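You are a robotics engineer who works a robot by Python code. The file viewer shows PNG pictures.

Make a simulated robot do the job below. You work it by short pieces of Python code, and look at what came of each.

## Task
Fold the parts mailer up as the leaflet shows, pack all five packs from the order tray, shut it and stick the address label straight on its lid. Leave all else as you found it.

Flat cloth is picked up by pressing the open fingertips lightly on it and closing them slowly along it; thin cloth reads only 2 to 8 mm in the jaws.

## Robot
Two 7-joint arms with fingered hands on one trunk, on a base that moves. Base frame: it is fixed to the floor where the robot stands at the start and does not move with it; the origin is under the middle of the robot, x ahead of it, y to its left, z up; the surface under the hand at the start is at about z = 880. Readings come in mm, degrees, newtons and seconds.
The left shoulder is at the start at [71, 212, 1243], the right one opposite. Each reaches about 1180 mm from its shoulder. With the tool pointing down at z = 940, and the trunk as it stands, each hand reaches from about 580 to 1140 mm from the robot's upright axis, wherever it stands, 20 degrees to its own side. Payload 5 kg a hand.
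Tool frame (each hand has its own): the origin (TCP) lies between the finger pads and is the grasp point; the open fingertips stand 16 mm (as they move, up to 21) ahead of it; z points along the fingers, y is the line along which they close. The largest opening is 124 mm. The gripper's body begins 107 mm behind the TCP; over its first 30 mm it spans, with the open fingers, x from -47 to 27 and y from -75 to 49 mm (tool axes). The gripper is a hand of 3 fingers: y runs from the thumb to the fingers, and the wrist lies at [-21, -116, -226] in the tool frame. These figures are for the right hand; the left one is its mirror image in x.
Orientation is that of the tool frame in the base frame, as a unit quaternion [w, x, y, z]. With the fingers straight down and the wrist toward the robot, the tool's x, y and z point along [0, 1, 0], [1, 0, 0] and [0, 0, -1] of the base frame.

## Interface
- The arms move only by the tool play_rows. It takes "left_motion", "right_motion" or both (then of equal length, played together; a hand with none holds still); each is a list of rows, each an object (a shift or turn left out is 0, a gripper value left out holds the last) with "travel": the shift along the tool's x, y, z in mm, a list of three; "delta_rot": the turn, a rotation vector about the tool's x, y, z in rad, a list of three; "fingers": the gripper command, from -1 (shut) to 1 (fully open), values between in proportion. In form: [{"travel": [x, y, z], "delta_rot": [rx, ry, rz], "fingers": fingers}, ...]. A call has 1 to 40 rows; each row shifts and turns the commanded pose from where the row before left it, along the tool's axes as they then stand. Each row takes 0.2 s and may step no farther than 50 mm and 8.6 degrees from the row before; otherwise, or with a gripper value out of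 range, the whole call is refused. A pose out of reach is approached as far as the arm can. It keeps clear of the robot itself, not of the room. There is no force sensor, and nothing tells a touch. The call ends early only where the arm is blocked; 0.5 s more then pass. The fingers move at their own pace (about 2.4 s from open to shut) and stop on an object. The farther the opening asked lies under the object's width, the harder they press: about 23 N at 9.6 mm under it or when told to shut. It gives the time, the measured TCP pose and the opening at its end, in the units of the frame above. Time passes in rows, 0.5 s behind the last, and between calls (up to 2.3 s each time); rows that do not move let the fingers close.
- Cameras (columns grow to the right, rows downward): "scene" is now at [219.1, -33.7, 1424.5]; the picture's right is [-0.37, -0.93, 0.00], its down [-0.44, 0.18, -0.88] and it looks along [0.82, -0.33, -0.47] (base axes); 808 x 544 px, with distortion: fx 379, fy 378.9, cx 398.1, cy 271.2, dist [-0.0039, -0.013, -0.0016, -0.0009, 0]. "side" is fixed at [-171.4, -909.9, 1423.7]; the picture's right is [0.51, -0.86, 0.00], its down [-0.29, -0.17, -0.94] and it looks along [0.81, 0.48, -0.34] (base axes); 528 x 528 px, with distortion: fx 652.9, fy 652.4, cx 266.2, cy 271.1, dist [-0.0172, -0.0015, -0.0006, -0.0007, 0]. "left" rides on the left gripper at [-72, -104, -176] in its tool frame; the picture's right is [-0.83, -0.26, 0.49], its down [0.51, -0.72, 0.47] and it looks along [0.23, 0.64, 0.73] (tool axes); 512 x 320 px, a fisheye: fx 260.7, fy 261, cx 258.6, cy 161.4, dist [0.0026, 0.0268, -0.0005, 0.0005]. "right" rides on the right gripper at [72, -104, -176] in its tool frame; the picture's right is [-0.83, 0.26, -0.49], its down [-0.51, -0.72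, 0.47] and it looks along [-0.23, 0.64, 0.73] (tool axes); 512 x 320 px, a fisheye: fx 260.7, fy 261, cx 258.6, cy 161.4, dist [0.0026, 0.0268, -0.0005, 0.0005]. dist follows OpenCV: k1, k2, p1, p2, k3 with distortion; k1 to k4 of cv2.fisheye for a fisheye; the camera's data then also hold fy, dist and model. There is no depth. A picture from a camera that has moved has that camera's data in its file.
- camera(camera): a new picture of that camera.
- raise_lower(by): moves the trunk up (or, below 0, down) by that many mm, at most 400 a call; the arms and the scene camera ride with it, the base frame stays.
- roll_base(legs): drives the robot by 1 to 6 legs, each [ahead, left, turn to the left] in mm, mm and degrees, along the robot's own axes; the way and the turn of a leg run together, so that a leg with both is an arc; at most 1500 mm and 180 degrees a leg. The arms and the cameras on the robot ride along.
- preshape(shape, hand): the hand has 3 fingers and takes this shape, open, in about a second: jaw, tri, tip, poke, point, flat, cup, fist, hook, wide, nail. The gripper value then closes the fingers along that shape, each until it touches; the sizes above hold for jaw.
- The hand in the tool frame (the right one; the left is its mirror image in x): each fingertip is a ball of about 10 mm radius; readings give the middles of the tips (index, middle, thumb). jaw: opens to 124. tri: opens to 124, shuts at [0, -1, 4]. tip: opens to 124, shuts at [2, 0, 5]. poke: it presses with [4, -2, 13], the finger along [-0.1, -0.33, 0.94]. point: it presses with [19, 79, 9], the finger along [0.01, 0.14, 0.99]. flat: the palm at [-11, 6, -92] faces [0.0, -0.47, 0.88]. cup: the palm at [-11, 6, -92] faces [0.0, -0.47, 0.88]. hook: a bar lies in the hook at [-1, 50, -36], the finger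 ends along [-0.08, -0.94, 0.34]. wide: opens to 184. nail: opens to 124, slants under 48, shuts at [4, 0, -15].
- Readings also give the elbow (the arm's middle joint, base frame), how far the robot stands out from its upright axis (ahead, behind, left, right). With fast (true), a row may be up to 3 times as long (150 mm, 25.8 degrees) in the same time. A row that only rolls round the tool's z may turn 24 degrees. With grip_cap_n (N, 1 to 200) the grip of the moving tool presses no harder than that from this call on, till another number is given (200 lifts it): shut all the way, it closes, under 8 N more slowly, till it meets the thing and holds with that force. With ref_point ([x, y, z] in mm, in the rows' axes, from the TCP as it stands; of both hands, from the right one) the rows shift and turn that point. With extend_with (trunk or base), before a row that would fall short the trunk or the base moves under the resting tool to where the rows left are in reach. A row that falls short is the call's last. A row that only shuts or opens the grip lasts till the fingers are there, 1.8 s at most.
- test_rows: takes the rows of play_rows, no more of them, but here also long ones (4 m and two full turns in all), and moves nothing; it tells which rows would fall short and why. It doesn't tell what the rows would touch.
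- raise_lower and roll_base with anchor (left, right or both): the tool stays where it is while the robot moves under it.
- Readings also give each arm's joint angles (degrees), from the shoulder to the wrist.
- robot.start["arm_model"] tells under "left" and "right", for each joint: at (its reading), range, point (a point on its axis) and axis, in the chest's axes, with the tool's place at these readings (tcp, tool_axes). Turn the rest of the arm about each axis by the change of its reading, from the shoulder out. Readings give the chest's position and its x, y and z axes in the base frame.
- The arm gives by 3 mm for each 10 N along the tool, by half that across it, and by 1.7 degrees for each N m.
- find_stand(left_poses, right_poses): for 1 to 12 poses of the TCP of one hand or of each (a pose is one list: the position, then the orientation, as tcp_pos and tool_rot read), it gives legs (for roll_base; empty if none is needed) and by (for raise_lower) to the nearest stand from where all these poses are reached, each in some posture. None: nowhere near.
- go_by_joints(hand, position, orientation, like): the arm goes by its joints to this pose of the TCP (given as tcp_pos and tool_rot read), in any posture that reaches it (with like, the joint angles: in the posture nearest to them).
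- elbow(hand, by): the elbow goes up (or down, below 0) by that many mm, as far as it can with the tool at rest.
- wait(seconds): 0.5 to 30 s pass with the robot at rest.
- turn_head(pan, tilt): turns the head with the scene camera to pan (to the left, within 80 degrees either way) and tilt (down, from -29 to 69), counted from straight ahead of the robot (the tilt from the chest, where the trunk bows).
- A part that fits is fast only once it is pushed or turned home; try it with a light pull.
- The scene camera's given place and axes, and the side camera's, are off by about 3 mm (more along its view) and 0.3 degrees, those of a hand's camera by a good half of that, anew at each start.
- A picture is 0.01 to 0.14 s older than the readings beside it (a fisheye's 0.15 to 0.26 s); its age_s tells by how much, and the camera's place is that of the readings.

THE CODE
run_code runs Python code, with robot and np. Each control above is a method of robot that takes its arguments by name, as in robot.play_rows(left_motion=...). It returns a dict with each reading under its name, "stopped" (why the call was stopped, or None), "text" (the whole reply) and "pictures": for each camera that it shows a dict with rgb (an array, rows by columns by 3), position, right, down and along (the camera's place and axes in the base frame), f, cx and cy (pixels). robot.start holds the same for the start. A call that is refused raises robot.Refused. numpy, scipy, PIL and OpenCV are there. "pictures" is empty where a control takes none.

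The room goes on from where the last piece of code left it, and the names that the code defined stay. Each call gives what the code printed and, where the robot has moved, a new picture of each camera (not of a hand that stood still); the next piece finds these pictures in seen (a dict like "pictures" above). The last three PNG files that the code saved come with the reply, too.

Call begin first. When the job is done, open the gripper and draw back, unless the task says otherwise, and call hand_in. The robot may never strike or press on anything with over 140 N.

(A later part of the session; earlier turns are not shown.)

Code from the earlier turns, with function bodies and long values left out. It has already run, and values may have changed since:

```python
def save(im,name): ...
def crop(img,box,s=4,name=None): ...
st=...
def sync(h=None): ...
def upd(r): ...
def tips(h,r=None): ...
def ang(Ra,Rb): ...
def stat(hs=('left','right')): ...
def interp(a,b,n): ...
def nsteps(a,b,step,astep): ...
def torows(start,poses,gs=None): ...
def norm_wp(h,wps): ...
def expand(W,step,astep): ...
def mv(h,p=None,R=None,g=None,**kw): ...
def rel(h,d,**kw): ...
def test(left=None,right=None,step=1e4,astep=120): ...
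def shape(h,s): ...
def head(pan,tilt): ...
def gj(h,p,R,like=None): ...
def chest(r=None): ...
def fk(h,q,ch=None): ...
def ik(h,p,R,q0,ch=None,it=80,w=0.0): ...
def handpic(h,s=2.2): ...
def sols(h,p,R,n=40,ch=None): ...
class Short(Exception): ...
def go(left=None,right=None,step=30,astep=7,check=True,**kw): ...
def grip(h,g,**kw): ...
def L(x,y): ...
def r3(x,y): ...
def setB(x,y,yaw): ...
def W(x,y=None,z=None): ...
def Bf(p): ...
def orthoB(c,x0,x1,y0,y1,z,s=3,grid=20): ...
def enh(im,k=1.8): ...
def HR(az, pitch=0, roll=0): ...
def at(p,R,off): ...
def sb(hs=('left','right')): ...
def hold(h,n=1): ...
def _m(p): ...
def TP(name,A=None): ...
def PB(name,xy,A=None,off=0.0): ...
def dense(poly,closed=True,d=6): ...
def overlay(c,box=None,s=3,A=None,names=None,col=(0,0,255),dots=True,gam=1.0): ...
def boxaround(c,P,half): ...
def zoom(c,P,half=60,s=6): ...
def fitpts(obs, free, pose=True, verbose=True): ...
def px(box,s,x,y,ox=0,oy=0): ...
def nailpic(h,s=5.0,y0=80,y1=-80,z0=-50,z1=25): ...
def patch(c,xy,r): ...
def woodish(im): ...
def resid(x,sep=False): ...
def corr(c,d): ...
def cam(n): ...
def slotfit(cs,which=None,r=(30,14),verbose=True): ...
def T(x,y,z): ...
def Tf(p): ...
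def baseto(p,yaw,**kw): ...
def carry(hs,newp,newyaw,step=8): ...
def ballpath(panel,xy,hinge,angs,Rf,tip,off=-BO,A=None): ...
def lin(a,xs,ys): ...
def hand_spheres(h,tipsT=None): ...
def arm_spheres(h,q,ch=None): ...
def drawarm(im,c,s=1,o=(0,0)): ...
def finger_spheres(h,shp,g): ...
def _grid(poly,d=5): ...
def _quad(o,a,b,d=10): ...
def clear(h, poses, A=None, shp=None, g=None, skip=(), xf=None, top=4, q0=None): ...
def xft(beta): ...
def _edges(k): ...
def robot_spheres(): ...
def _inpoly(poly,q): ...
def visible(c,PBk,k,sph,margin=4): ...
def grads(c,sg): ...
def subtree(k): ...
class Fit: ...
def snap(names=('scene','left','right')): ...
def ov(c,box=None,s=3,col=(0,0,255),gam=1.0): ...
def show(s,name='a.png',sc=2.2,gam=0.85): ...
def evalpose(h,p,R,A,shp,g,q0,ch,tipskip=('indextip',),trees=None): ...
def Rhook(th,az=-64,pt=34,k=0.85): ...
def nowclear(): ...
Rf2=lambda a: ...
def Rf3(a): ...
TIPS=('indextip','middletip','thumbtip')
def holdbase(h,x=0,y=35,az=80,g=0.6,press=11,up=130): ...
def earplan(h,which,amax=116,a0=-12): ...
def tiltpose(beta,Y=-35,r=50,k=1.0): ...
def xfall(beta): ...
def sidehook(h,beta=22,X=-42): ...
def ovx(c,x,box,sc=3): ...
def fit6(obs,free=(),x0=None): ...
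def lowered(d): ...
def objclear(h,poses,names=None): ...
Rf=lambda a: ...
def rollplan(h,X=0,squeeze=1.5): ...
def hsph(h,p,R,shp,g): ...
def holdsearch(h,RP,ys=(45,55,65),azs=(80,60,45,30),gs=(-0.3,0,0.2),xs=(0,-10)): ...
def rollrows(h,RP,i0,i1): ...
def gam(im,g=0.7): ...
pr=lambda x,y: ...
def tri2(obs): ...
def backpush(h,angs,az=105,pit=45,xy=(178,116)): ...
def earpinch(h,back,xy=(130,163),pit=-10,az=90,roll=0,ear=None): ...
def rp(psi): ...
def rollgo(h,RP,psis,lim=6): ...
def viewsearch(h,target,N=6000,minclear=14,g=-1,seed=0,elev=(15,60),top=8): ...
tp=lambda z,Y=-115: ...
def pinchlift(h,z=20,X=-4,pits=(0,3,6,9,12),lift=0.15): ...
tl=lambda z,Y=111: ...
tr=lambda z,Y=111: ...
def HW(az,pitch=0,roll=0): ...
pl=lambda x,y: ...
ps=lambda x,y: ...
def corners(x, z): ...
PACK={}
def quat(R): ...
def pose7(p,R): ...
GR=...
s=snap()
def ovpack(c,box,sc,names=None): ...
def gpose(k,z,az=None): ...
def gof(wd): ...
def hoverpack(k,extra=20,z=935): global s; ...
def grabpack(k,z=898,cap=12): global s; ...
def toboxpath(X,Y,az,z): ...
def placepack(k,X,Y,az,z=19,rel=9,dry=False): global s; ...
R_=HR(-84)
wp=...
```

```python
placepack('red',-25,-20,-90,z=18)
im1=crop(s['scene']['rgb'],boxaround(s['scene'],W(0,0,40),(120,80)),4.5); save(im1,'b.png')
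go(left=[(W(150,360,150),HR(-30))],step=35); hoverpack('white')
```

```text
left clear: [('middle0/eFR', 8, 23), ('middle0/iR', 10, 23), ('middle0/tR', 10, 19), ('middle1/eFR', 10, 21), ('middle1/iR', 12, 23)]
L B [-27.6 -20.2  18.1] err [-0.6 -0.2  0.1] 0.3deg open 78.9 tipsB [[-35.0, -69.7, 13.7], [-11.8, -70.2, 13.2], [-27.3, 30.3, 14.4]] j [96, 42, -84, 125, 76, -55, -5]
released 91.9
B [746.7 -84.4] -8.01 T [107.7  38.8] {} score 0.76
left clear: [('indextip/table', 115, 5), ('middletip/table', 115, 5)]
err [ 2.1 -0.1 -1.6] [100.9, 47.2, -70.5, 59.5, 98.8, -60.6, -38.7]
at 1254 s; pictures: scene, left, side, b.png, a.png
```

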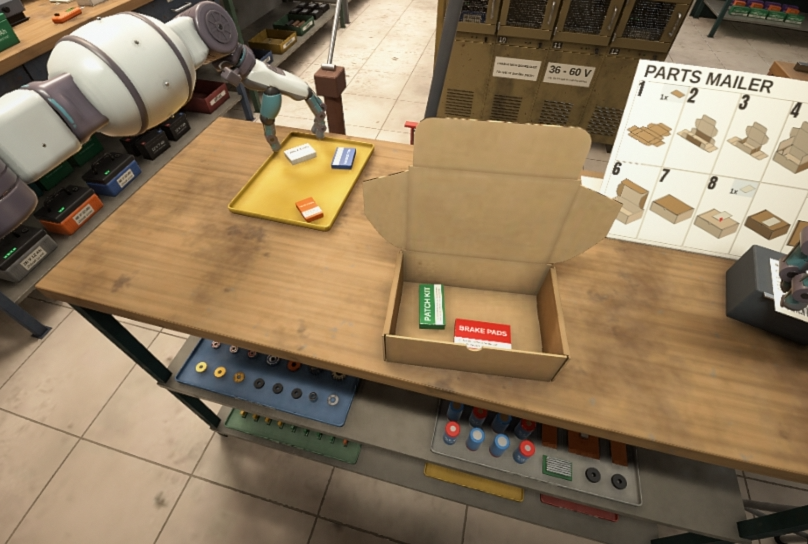

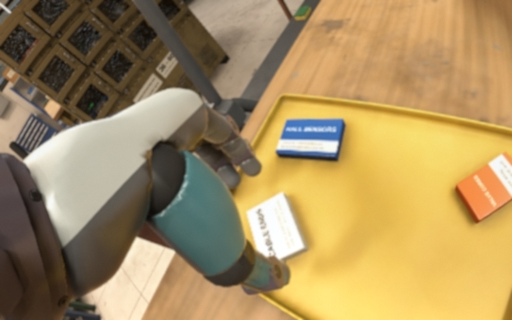

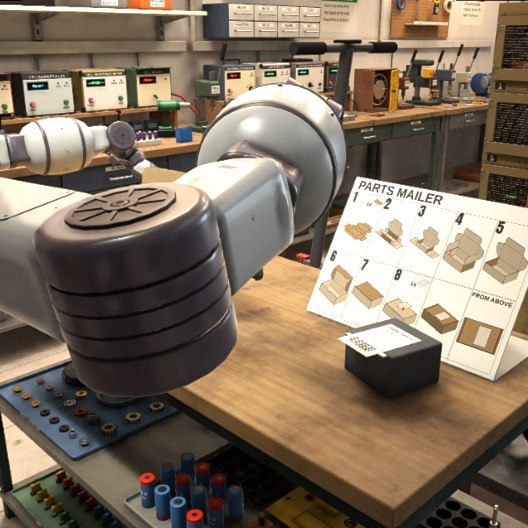

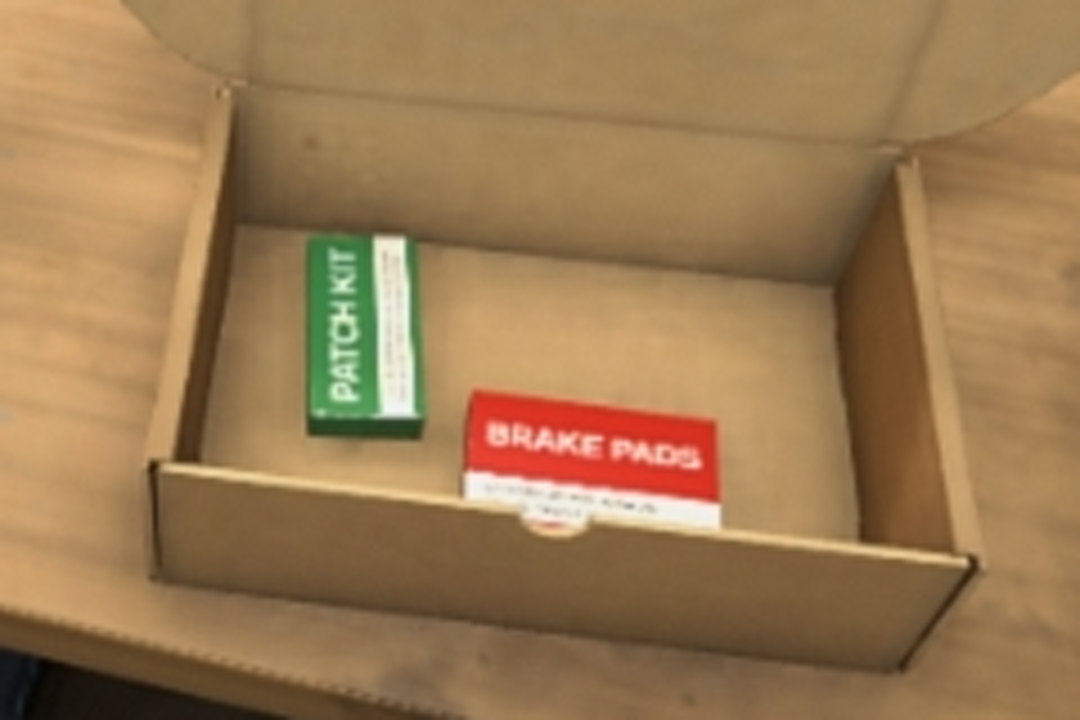

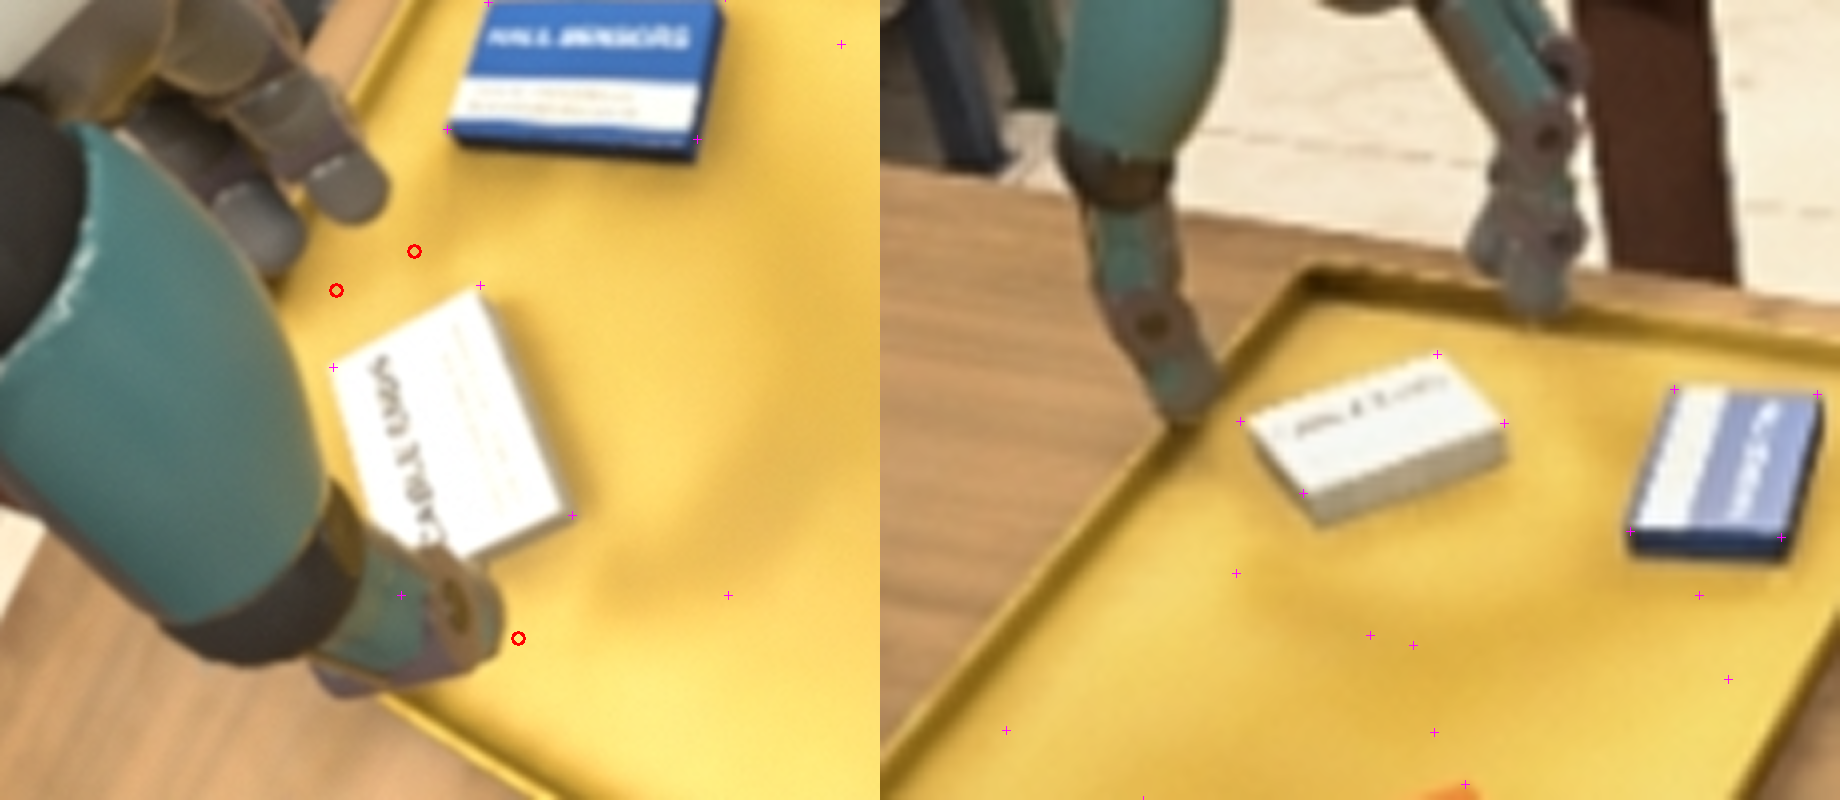

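```python
grabpack('white',z=899.5)
for X_,Y_,a_ in ((33,-18,-72),(33,-18,-66),(31,-18,-76)): print(X_,Y_,a_); placepack('white',X_,Y_,a_,dry=True)
```

```text
down err [-0.  -1.4  0. ] tips z [894.9 894.5 895.7]
closed 55.5 [[1222.5, 215.1, 893.9], [1243.3, 229.0, 894.9], [1186.5, 283.9, 895.3]]
lifted 55.5
33 -18 -72
left clear: [('middle0/back', 1, 23), ('middle1/back', 2, 23), ('middle0/lid', 2, 19), ('middletip/back', 4, 23), ('middle1/lid', 4, 18)]
every row is in reach
left fingertips at the last pose, as now bent (base frame): [[772.0, -146.0, 8
33 -18 -66
left clear: [('middle0/back', -5, 23), ('middle0/lid', -4, 19), ('middle1/back', -4, 23), ('middle1/lid', -2, 18), ('middletip/back', -1, 23)]
every row is in reach
left fingertips at the last pose, as now bent (base frame): [[776.0, -146.0, 8
31 -18 -76
left clear: [('wristj/tuck', 7, 23), ('middle0/back', 7, 23), ('middle1/back', 7, 23), ('middle0/lid', 8, 19), ('middletip/back', 9, 23)]
every row is in reach
left fingertips at the last pose, as now bent (base frame): [[767.0, -145.0, 8
at 1261 s; pictures: scene, left, side, a.png
```

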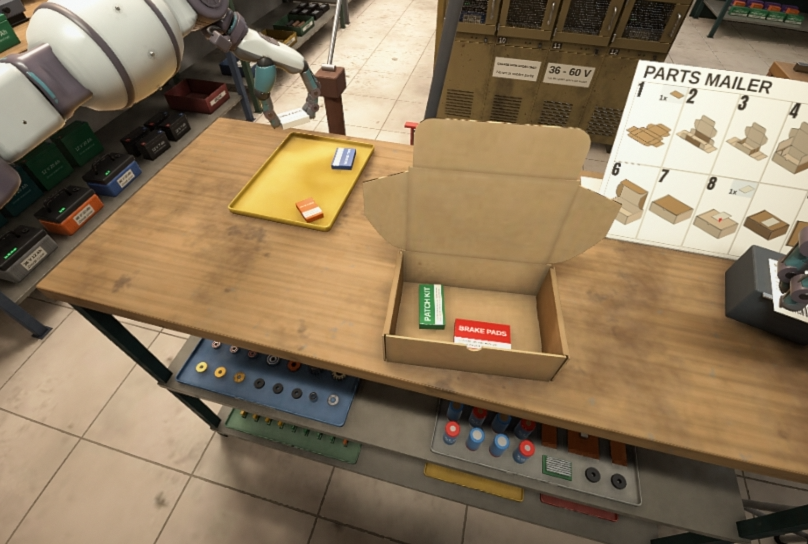

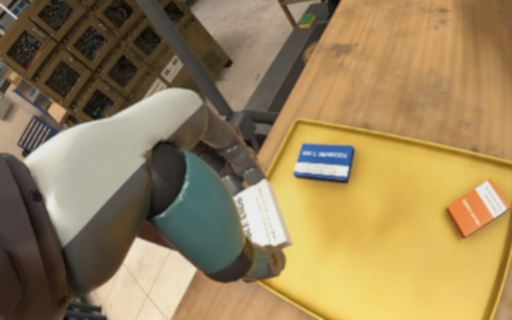

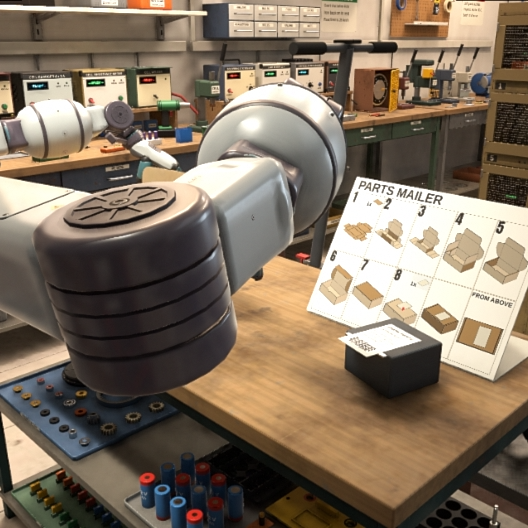

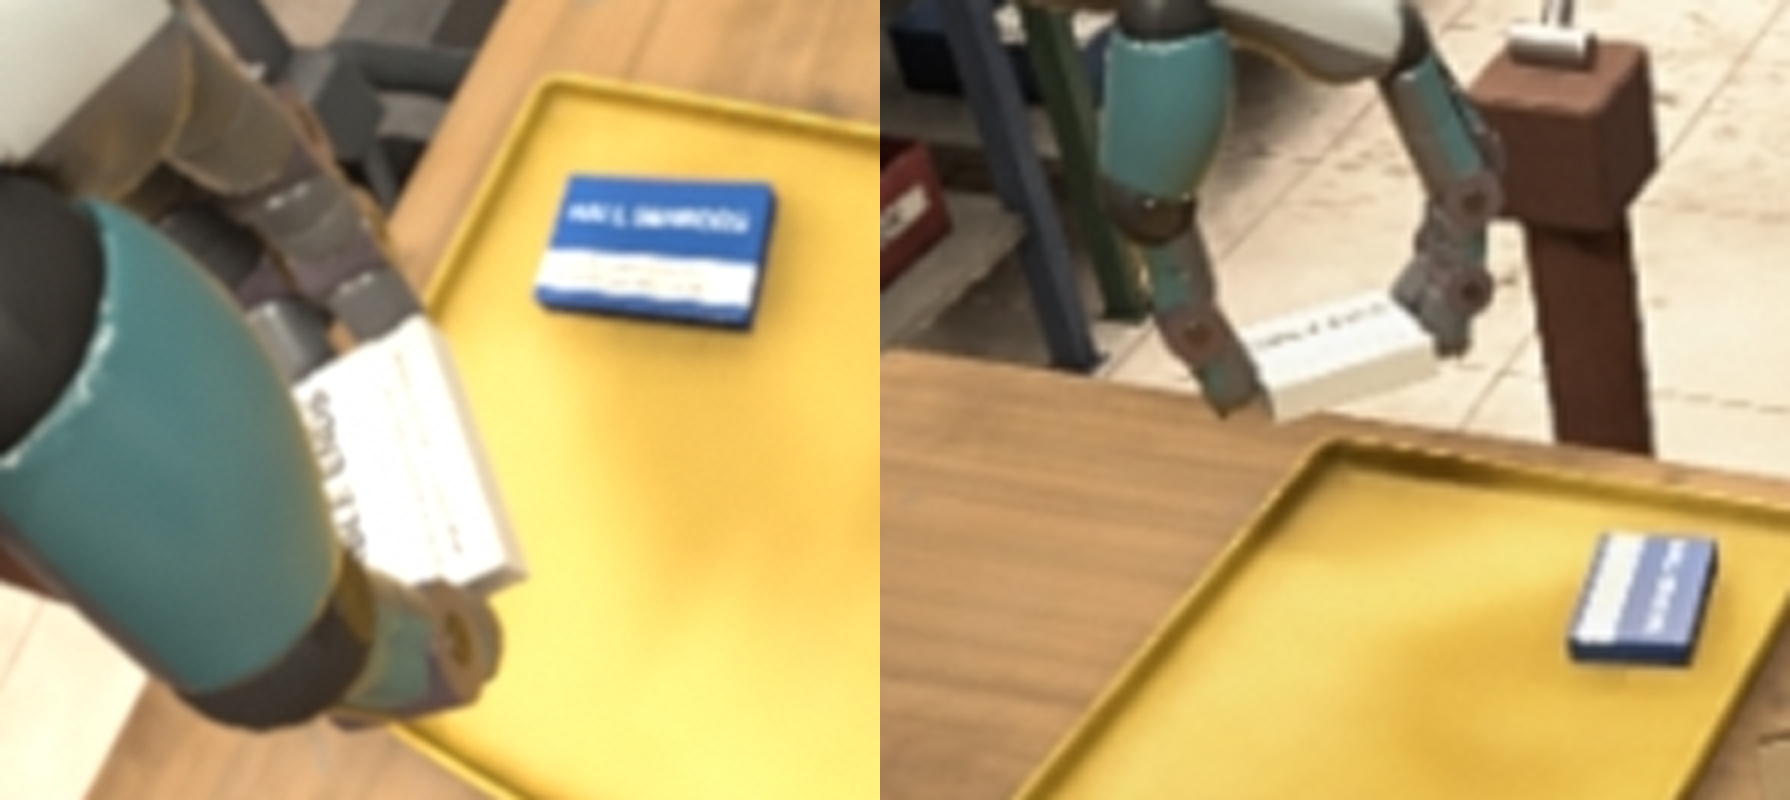

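```python
GR['white']=(GR['white'][0],60)
placepack('white',32,-18,-76,z=18)
im1=crop(s['scene']['rgb'],boxaround(s['scene'],W(0,0,40),(120,80)),4.5); save(im1,'b.png')
go(left=[(W(150,360,150),HR(-30))],step=35); hoverpack('blue',extra=14)
```

```text
left clear: [('wristj/tuck', 6, 23), ('middle0/back', 6, 23), ('middle1/back', 7, 23), ('middle0/lid', 7, 19), ('middletip/back', 8, 23)]
L B [ 28.6 -18.7  19. ] err [-1.5 -0.2  1. ] 0.3deg open 56.2 tipsB [[29.5, -56.1, 13.7], [52.6, -50.7, 15.9], [18.7, 21.5, 15.6]] j [96, 41, -82, 121, 69, -56, 8]
released 70.0
B [746.7 -83.9] -8.01 T [107.6  39.2] {} score 0.75
left clear: [('indextip/table', 115, 5), ('middletip/table', 115, 5)]
err [-0.8 -3.8  0.4] [102.2, 44.3, -77.0, 80.1, 52.7, -64.6, 48.3]
at 1284 s; pictures: scene, left, side, b.png, a.png
```

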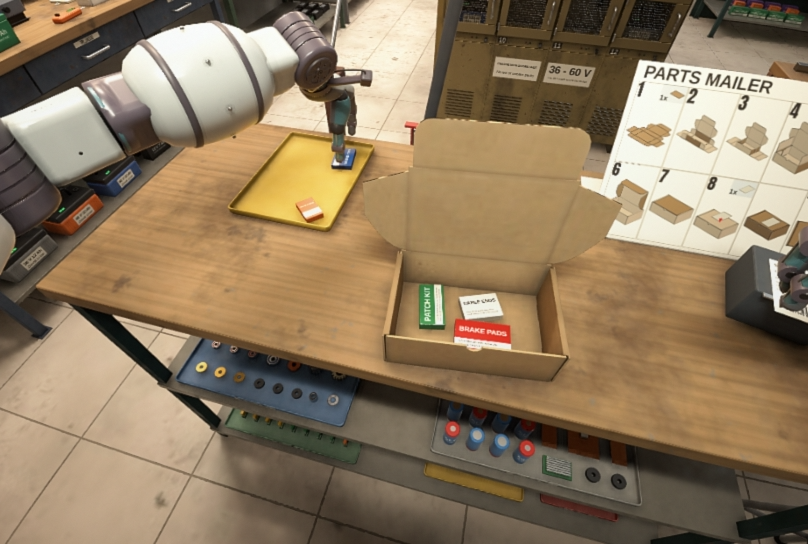

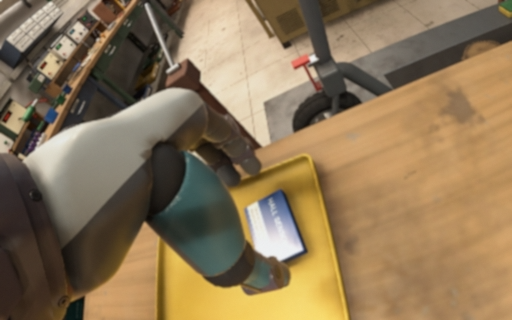

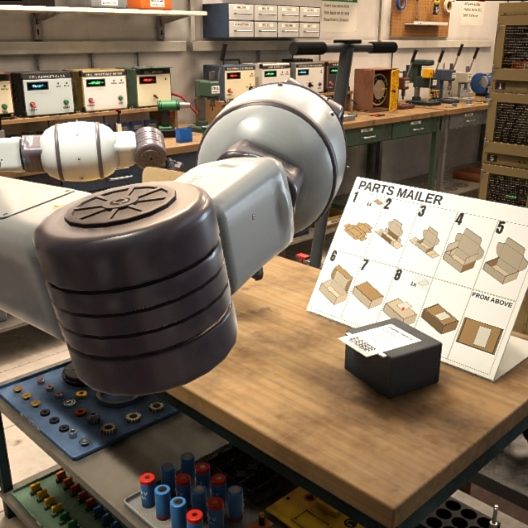

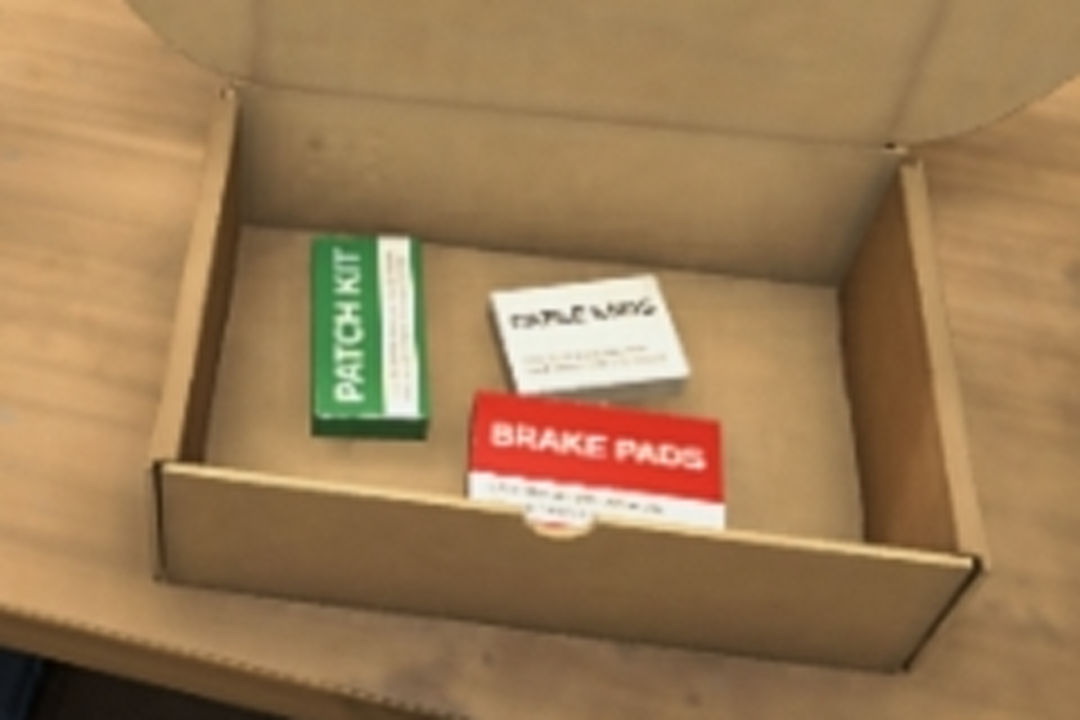

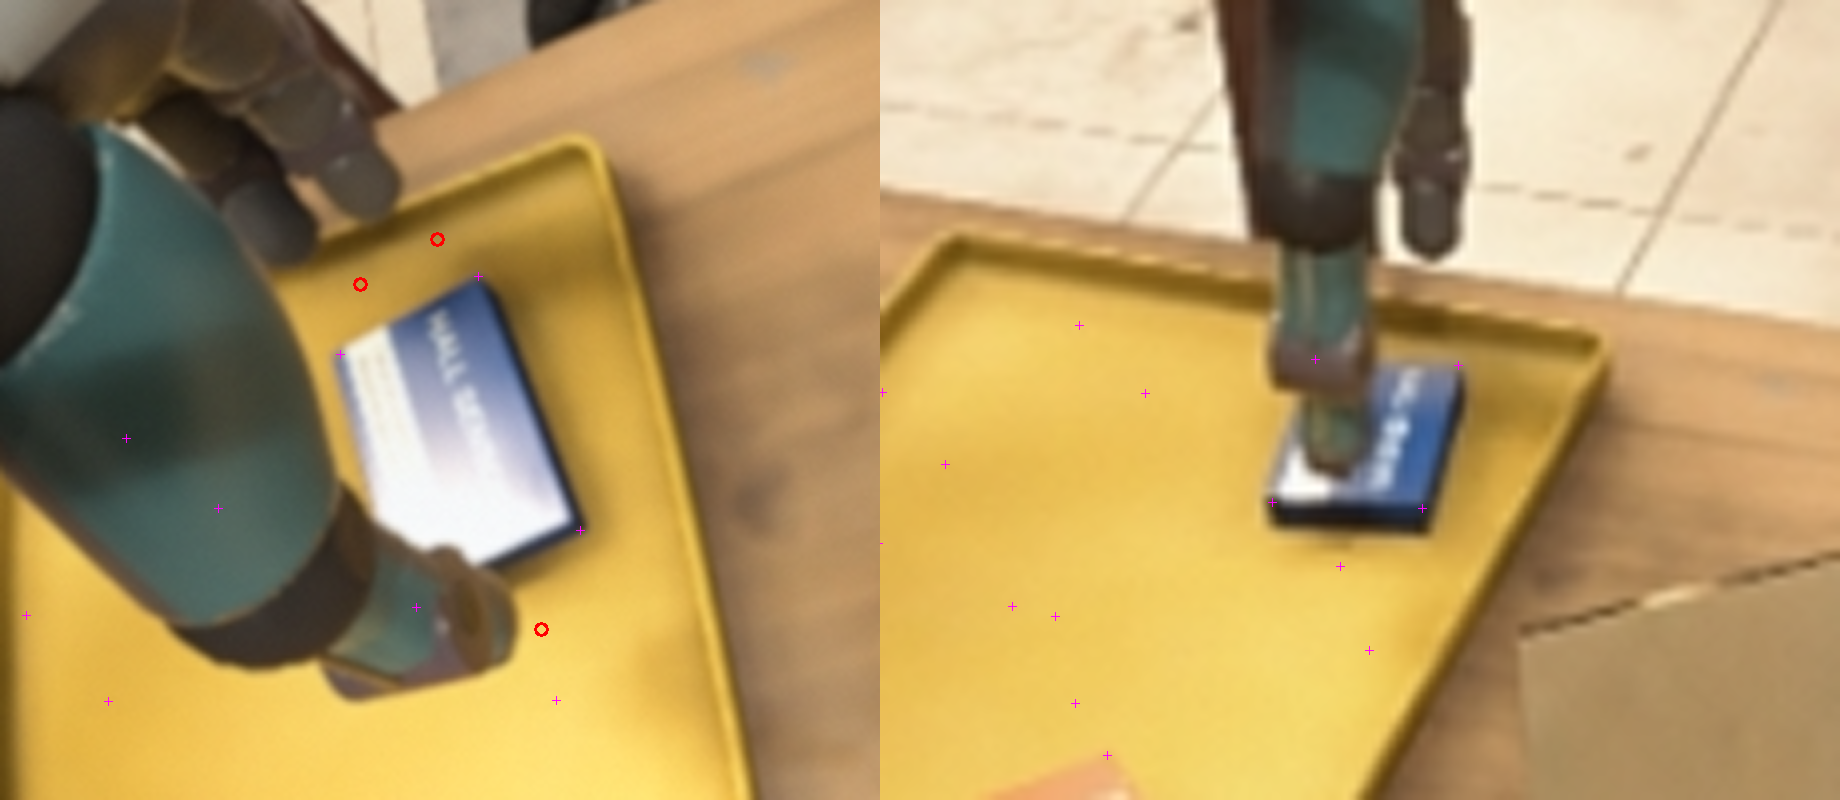

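```python
PACK['blue'][1]+=2.5; grip('left',gof(72+8)); hold('left',1)
grabpack('blue',z=897.5)
```

```text
down err [ 0.7 -3.5  2.2] tips z [895.6 894.8 896.7]
closed 63.9 [[1236.5, 134.7, 895.2], [1240.2, 158.9, 894.8], [1154.0, 150.5, 896.9]]
lifted 63.6
at 1293 s; pictures: scene, left, side, a.png
```

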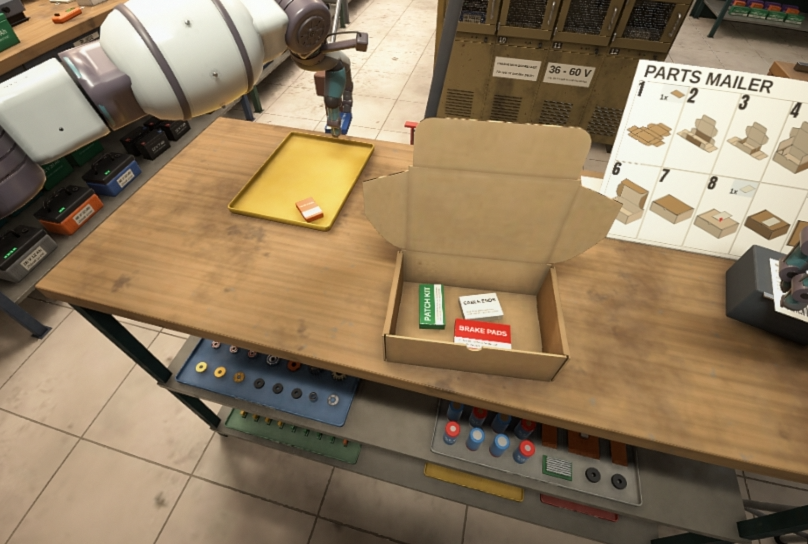

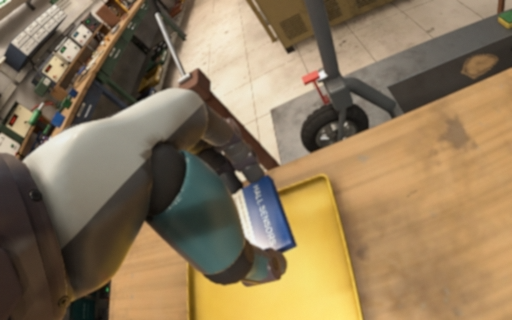

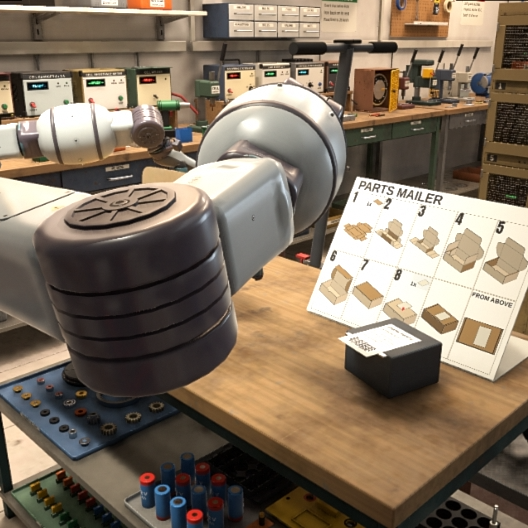

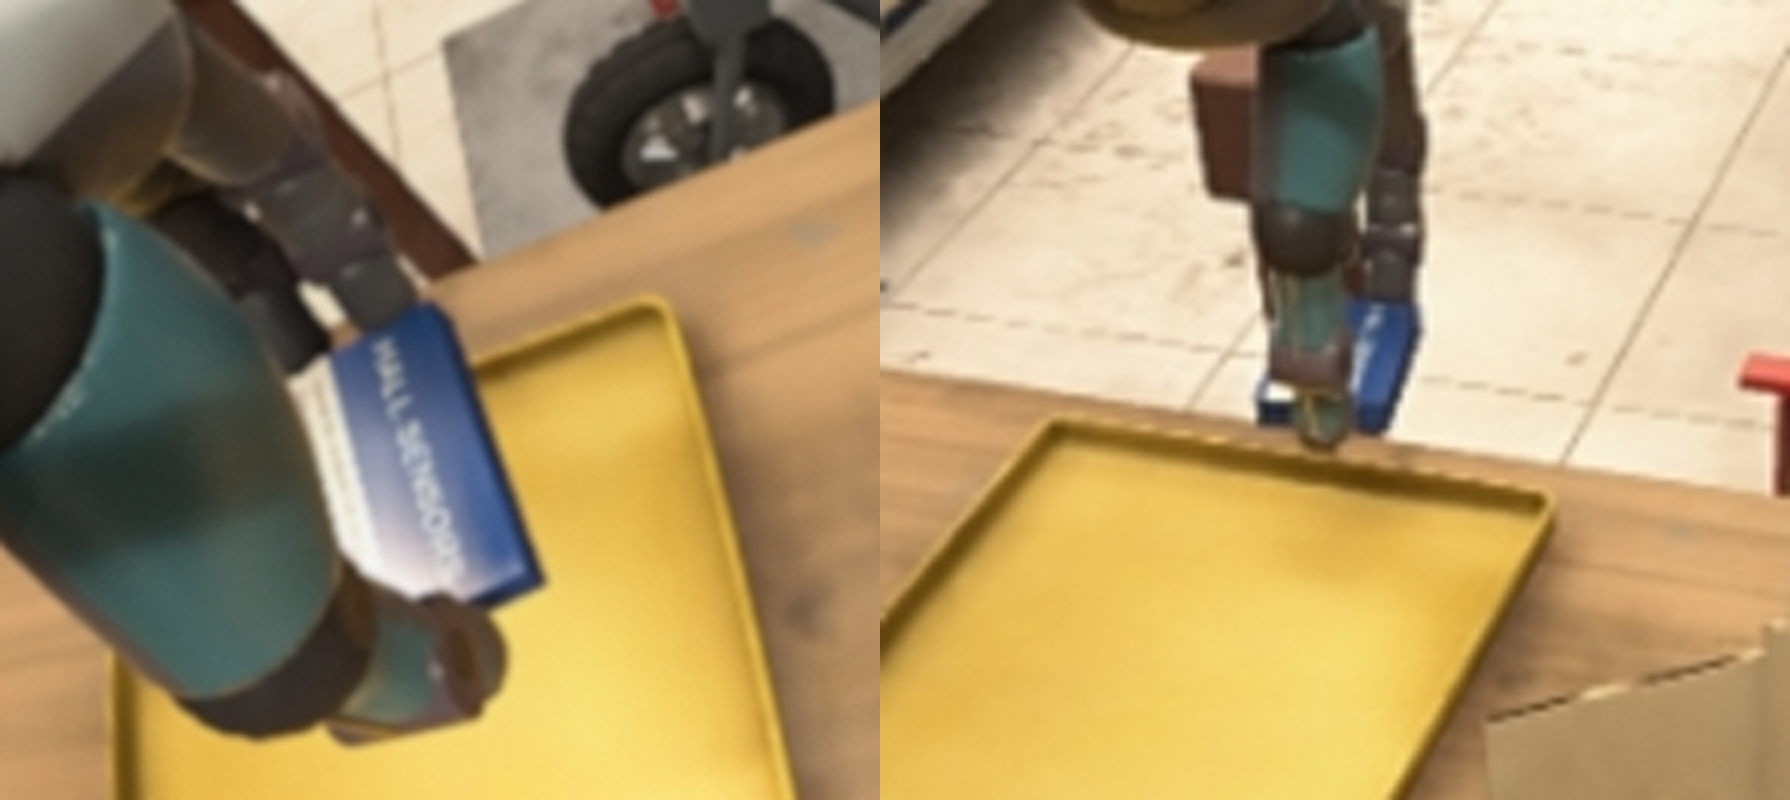

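```python
GR['blue']=(GR['blue'][0],67)
placepack('blue',-22,-20,-90,z=31)
im1=crop(s['scene']['rgb'],boxaround(s['scene'],W(0,0,40),(120,80)),4.5); save(im1,'b.png')
go(left=[(W(150,360,150),HR(-30))],step=35); PACK['orange'][1]+=0.5; hoverpack('orange',extra=14)
```

```text
left clear: [('middle0/tR', 11, 23), ('middle0/iR', 11, 23), ('middle1/eFR', 12, 23), ('middle0/eFR', 13, 23), ('middle1/iR', 15, 23)]
L B [-25.3 -21.6  32.1] err [-1.3 -1.6  1.1] 0.5deg open 63.5 tipsB [[-33.0, -62.1, 27.1], [-9.2, -62.8, 28.8], [-25.0, 22.6, 28.6]] j [97, 42, -83, 125, 77, -56, -4]
released 75.5
B [746.7 -83.9] -7.84 T [107.6  39.2] {} score 0.76
left clear: [('indextip/table', 114, 5), ('middletip/table', 115, 5)]
err [-0.7 -0.2 -0.1] [96.5, 65.1, -74.1, 100.8, 89.3, -53.1, -13.5]
at 1315 s; pictures: scene, left, side, b.png, a.png
```

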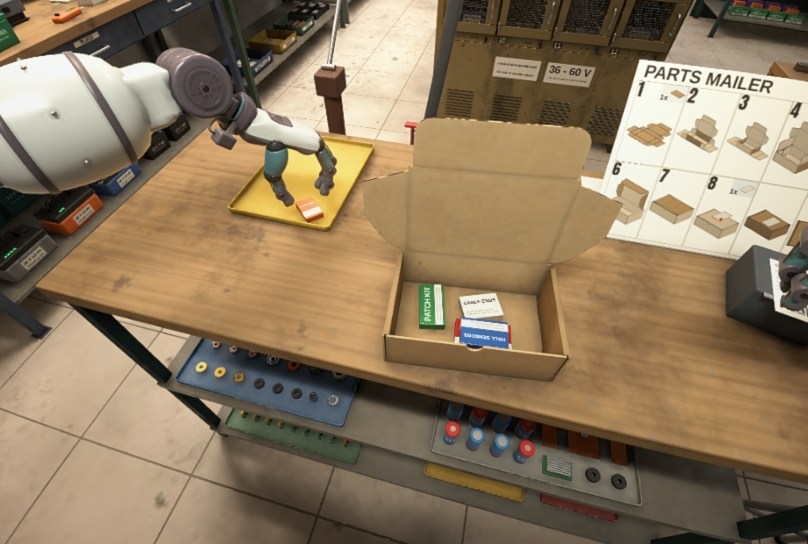

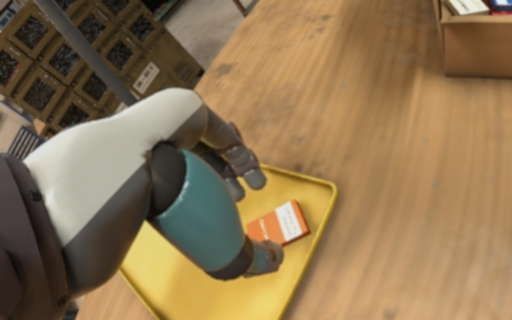

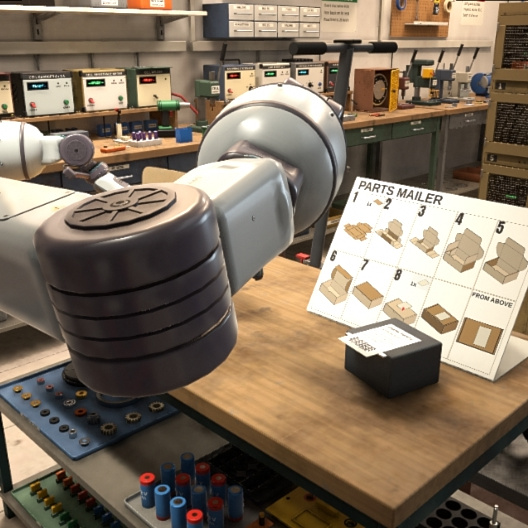

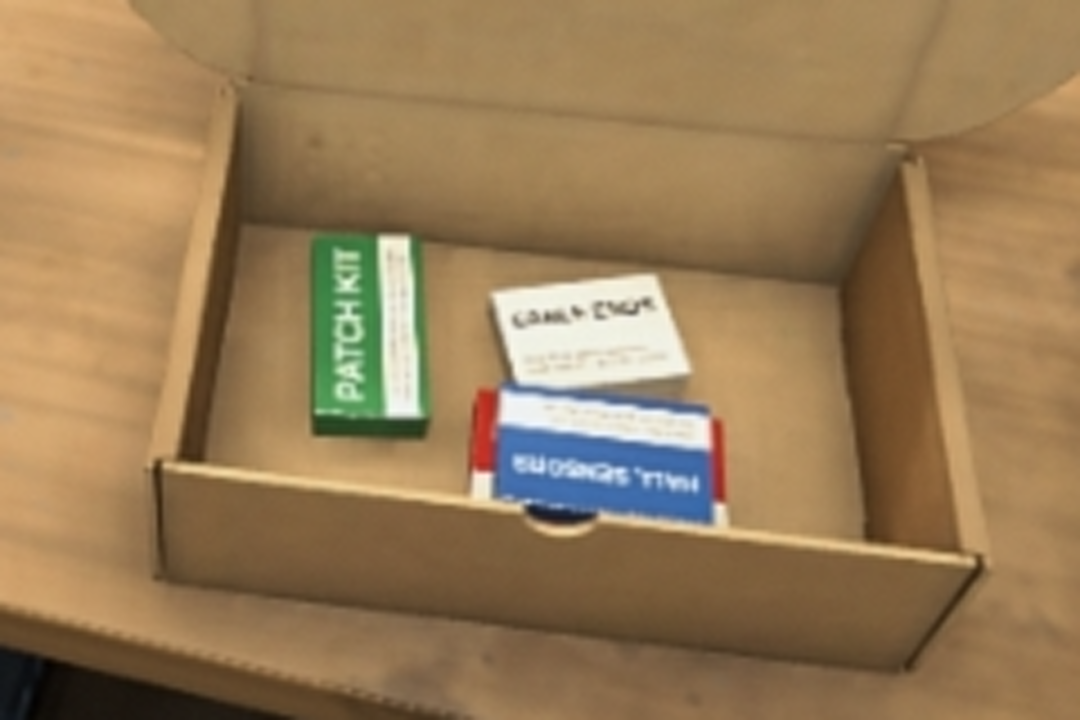

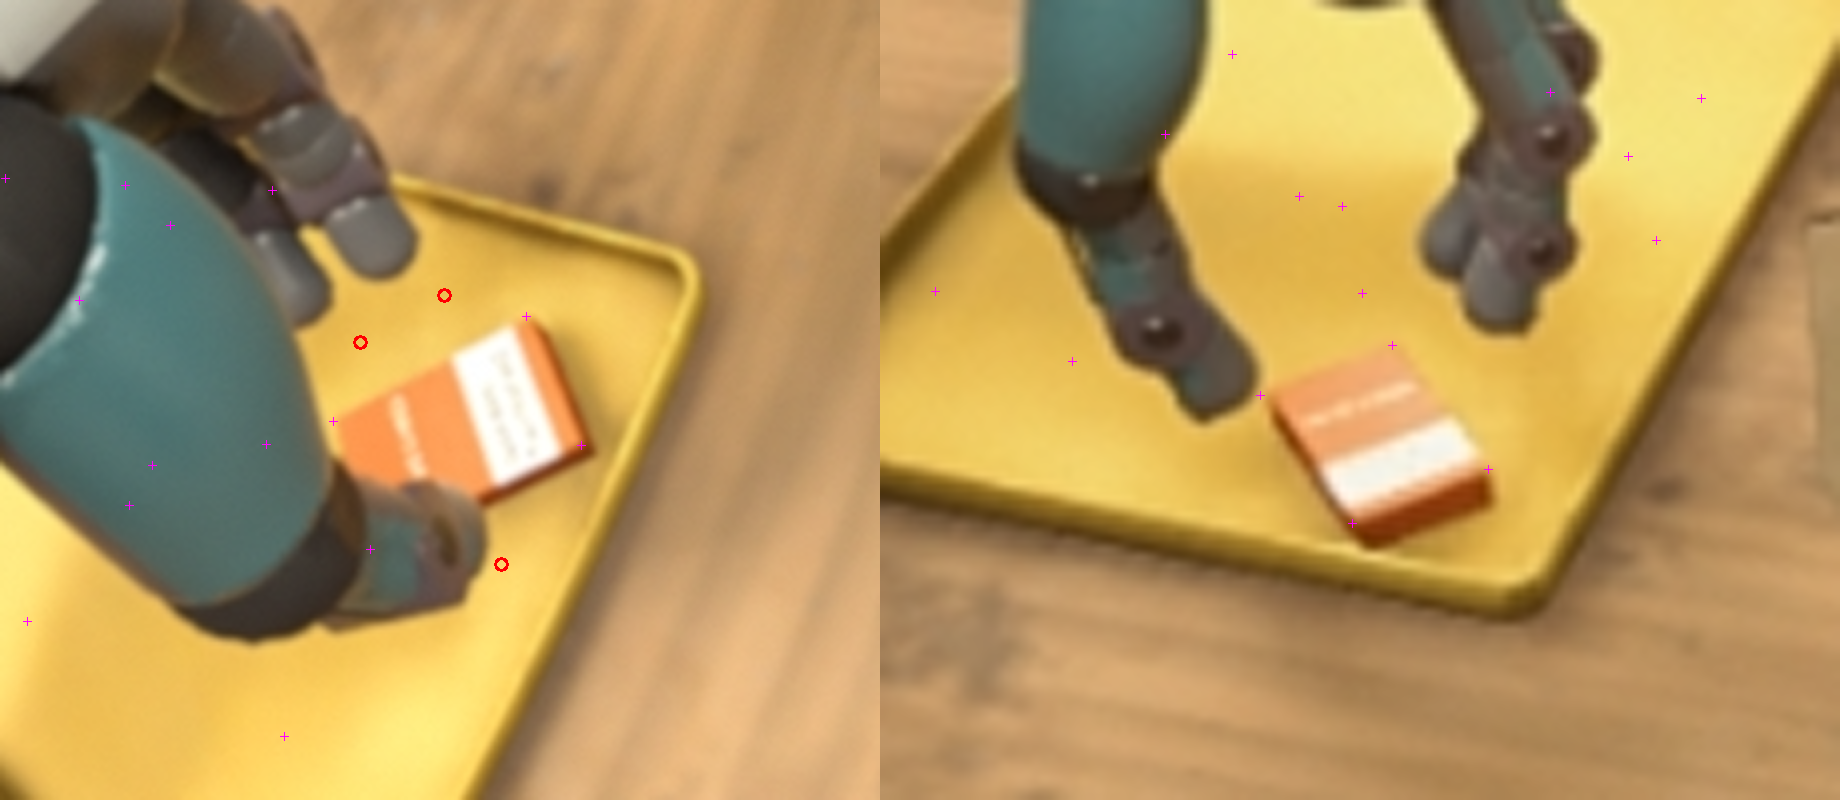

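```python
grip('left',gof(36+10)); hold('left',1); grabpack('orange',z=897.5)
for X_,Y_,a_ in ((33,-18,-76),(34,-18,-73)): placepack('orange',X_,Y_,a_,z=31,dry=True)
```

```text
down err [-0.4 -1.7  3.4] tips z [895.8 897.7 896.9]
closed 31.6 [[1021.5, 178.4, 895.0], [1042.9, 190.0, 896.2], [1001.6, 226.1, 896.4]]
lifted 31.5
left clear: [('wristj/tuck', 6, 23), ('middle0/back', 8, 23), ('middle0/lid', 8, 22), ('middle1/back', 8, 23), ('middle1/lid', 10, 19)]
every row is in reach
left fingertips at the last pose, as now bent (base frame): [[767.0, -132.0, 9
left clear: [('middle0/back', 4, 23), ('middle0/lid', 4, 22), ('middle1/back', 5, 23), ('middle1/lid', 6, 19), ('middletip/back', 8, 23)]
every row is in reach
left fingertips at the last pose, as now bent (base frame): [[769.0, -132.0, 9
at 1324 s; pictures: scene, left, side, a.png
```

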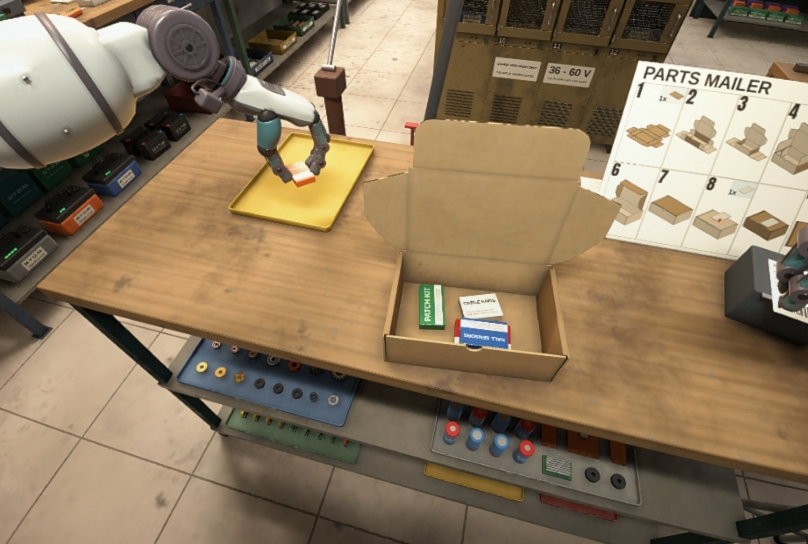

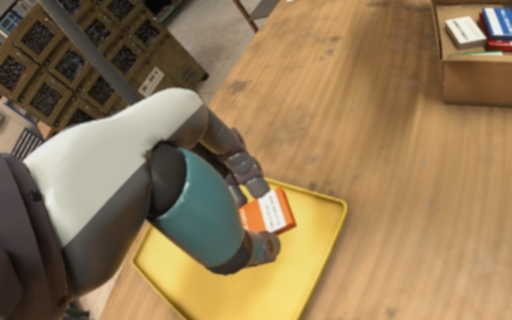

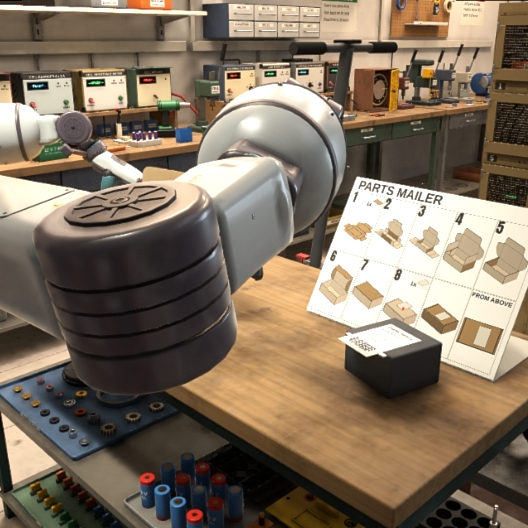

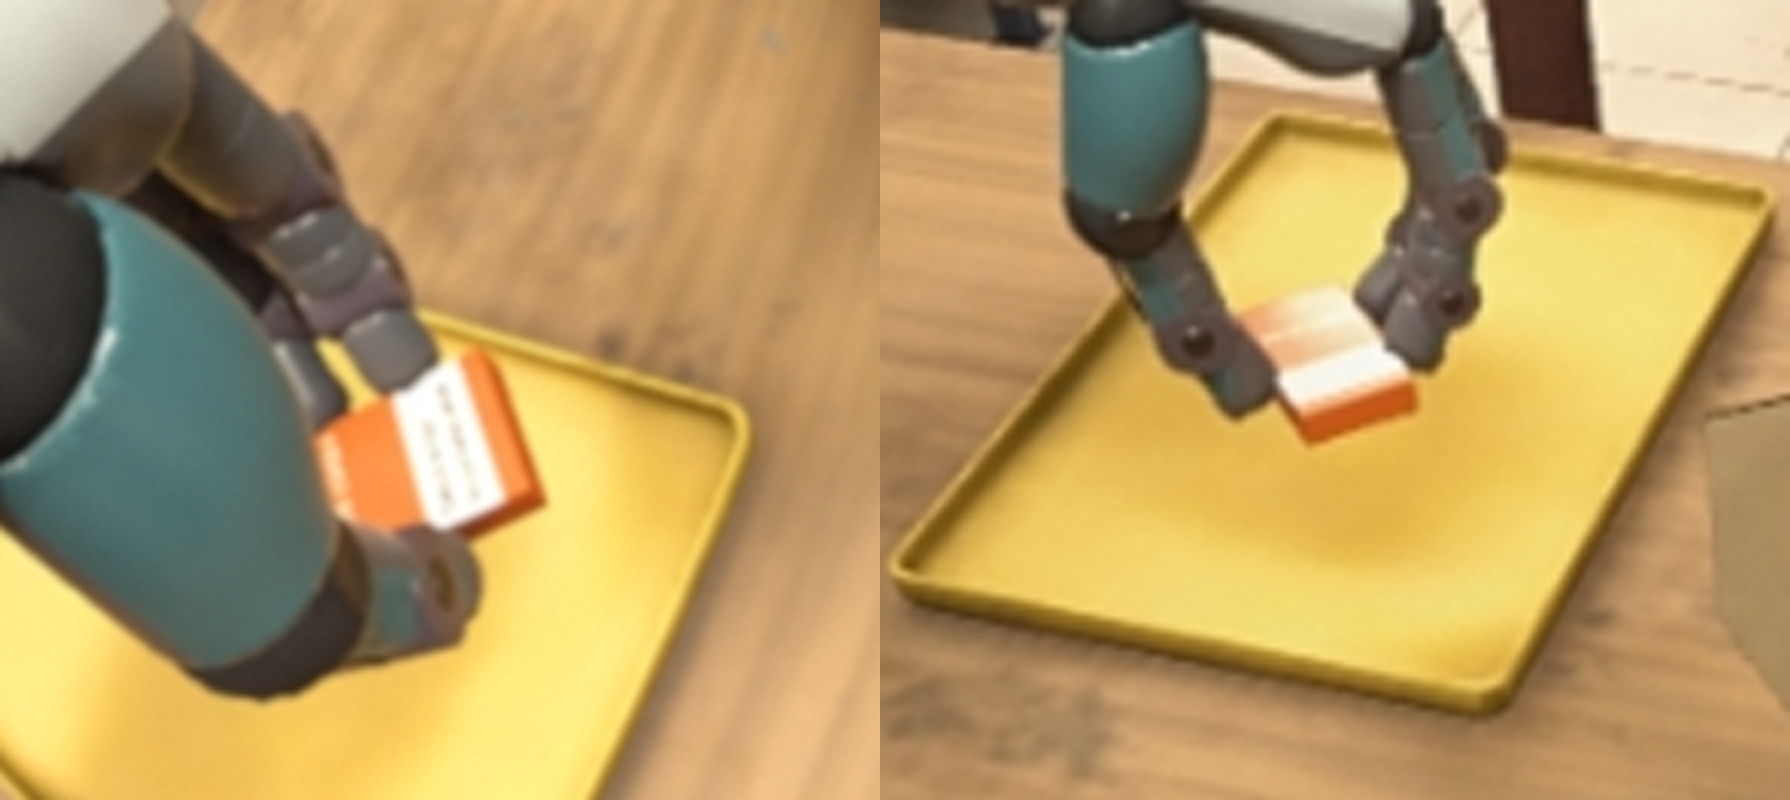

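```python
placepack('orange',35,-18,-76,z=31.5)
```

```text
left clear: [('wristj/tuck', 4, 23), ('middle0/back', 6, 23), ('middle0/lid', 6, 22), ('middle1/back', 7, 23), ('middle1/lid', 8, 19)]
L B [ 32.1 -19.3  33.4] err [-0.9 -0.8  1.9] 0.3deg open 30.5 tipsB [[30.0, -43.5, 29.5], [52.2, -39.2, 29.7], [25.4, 8.5, 29.3]] j [97, 41, -82, 121, 70, -56, 8]
released 44.6
B [746.7 -84.4] -7.84 T [107.7  38.8] {} score 0.74
at 1340 s; pictures: scene, left, side, a.png
```

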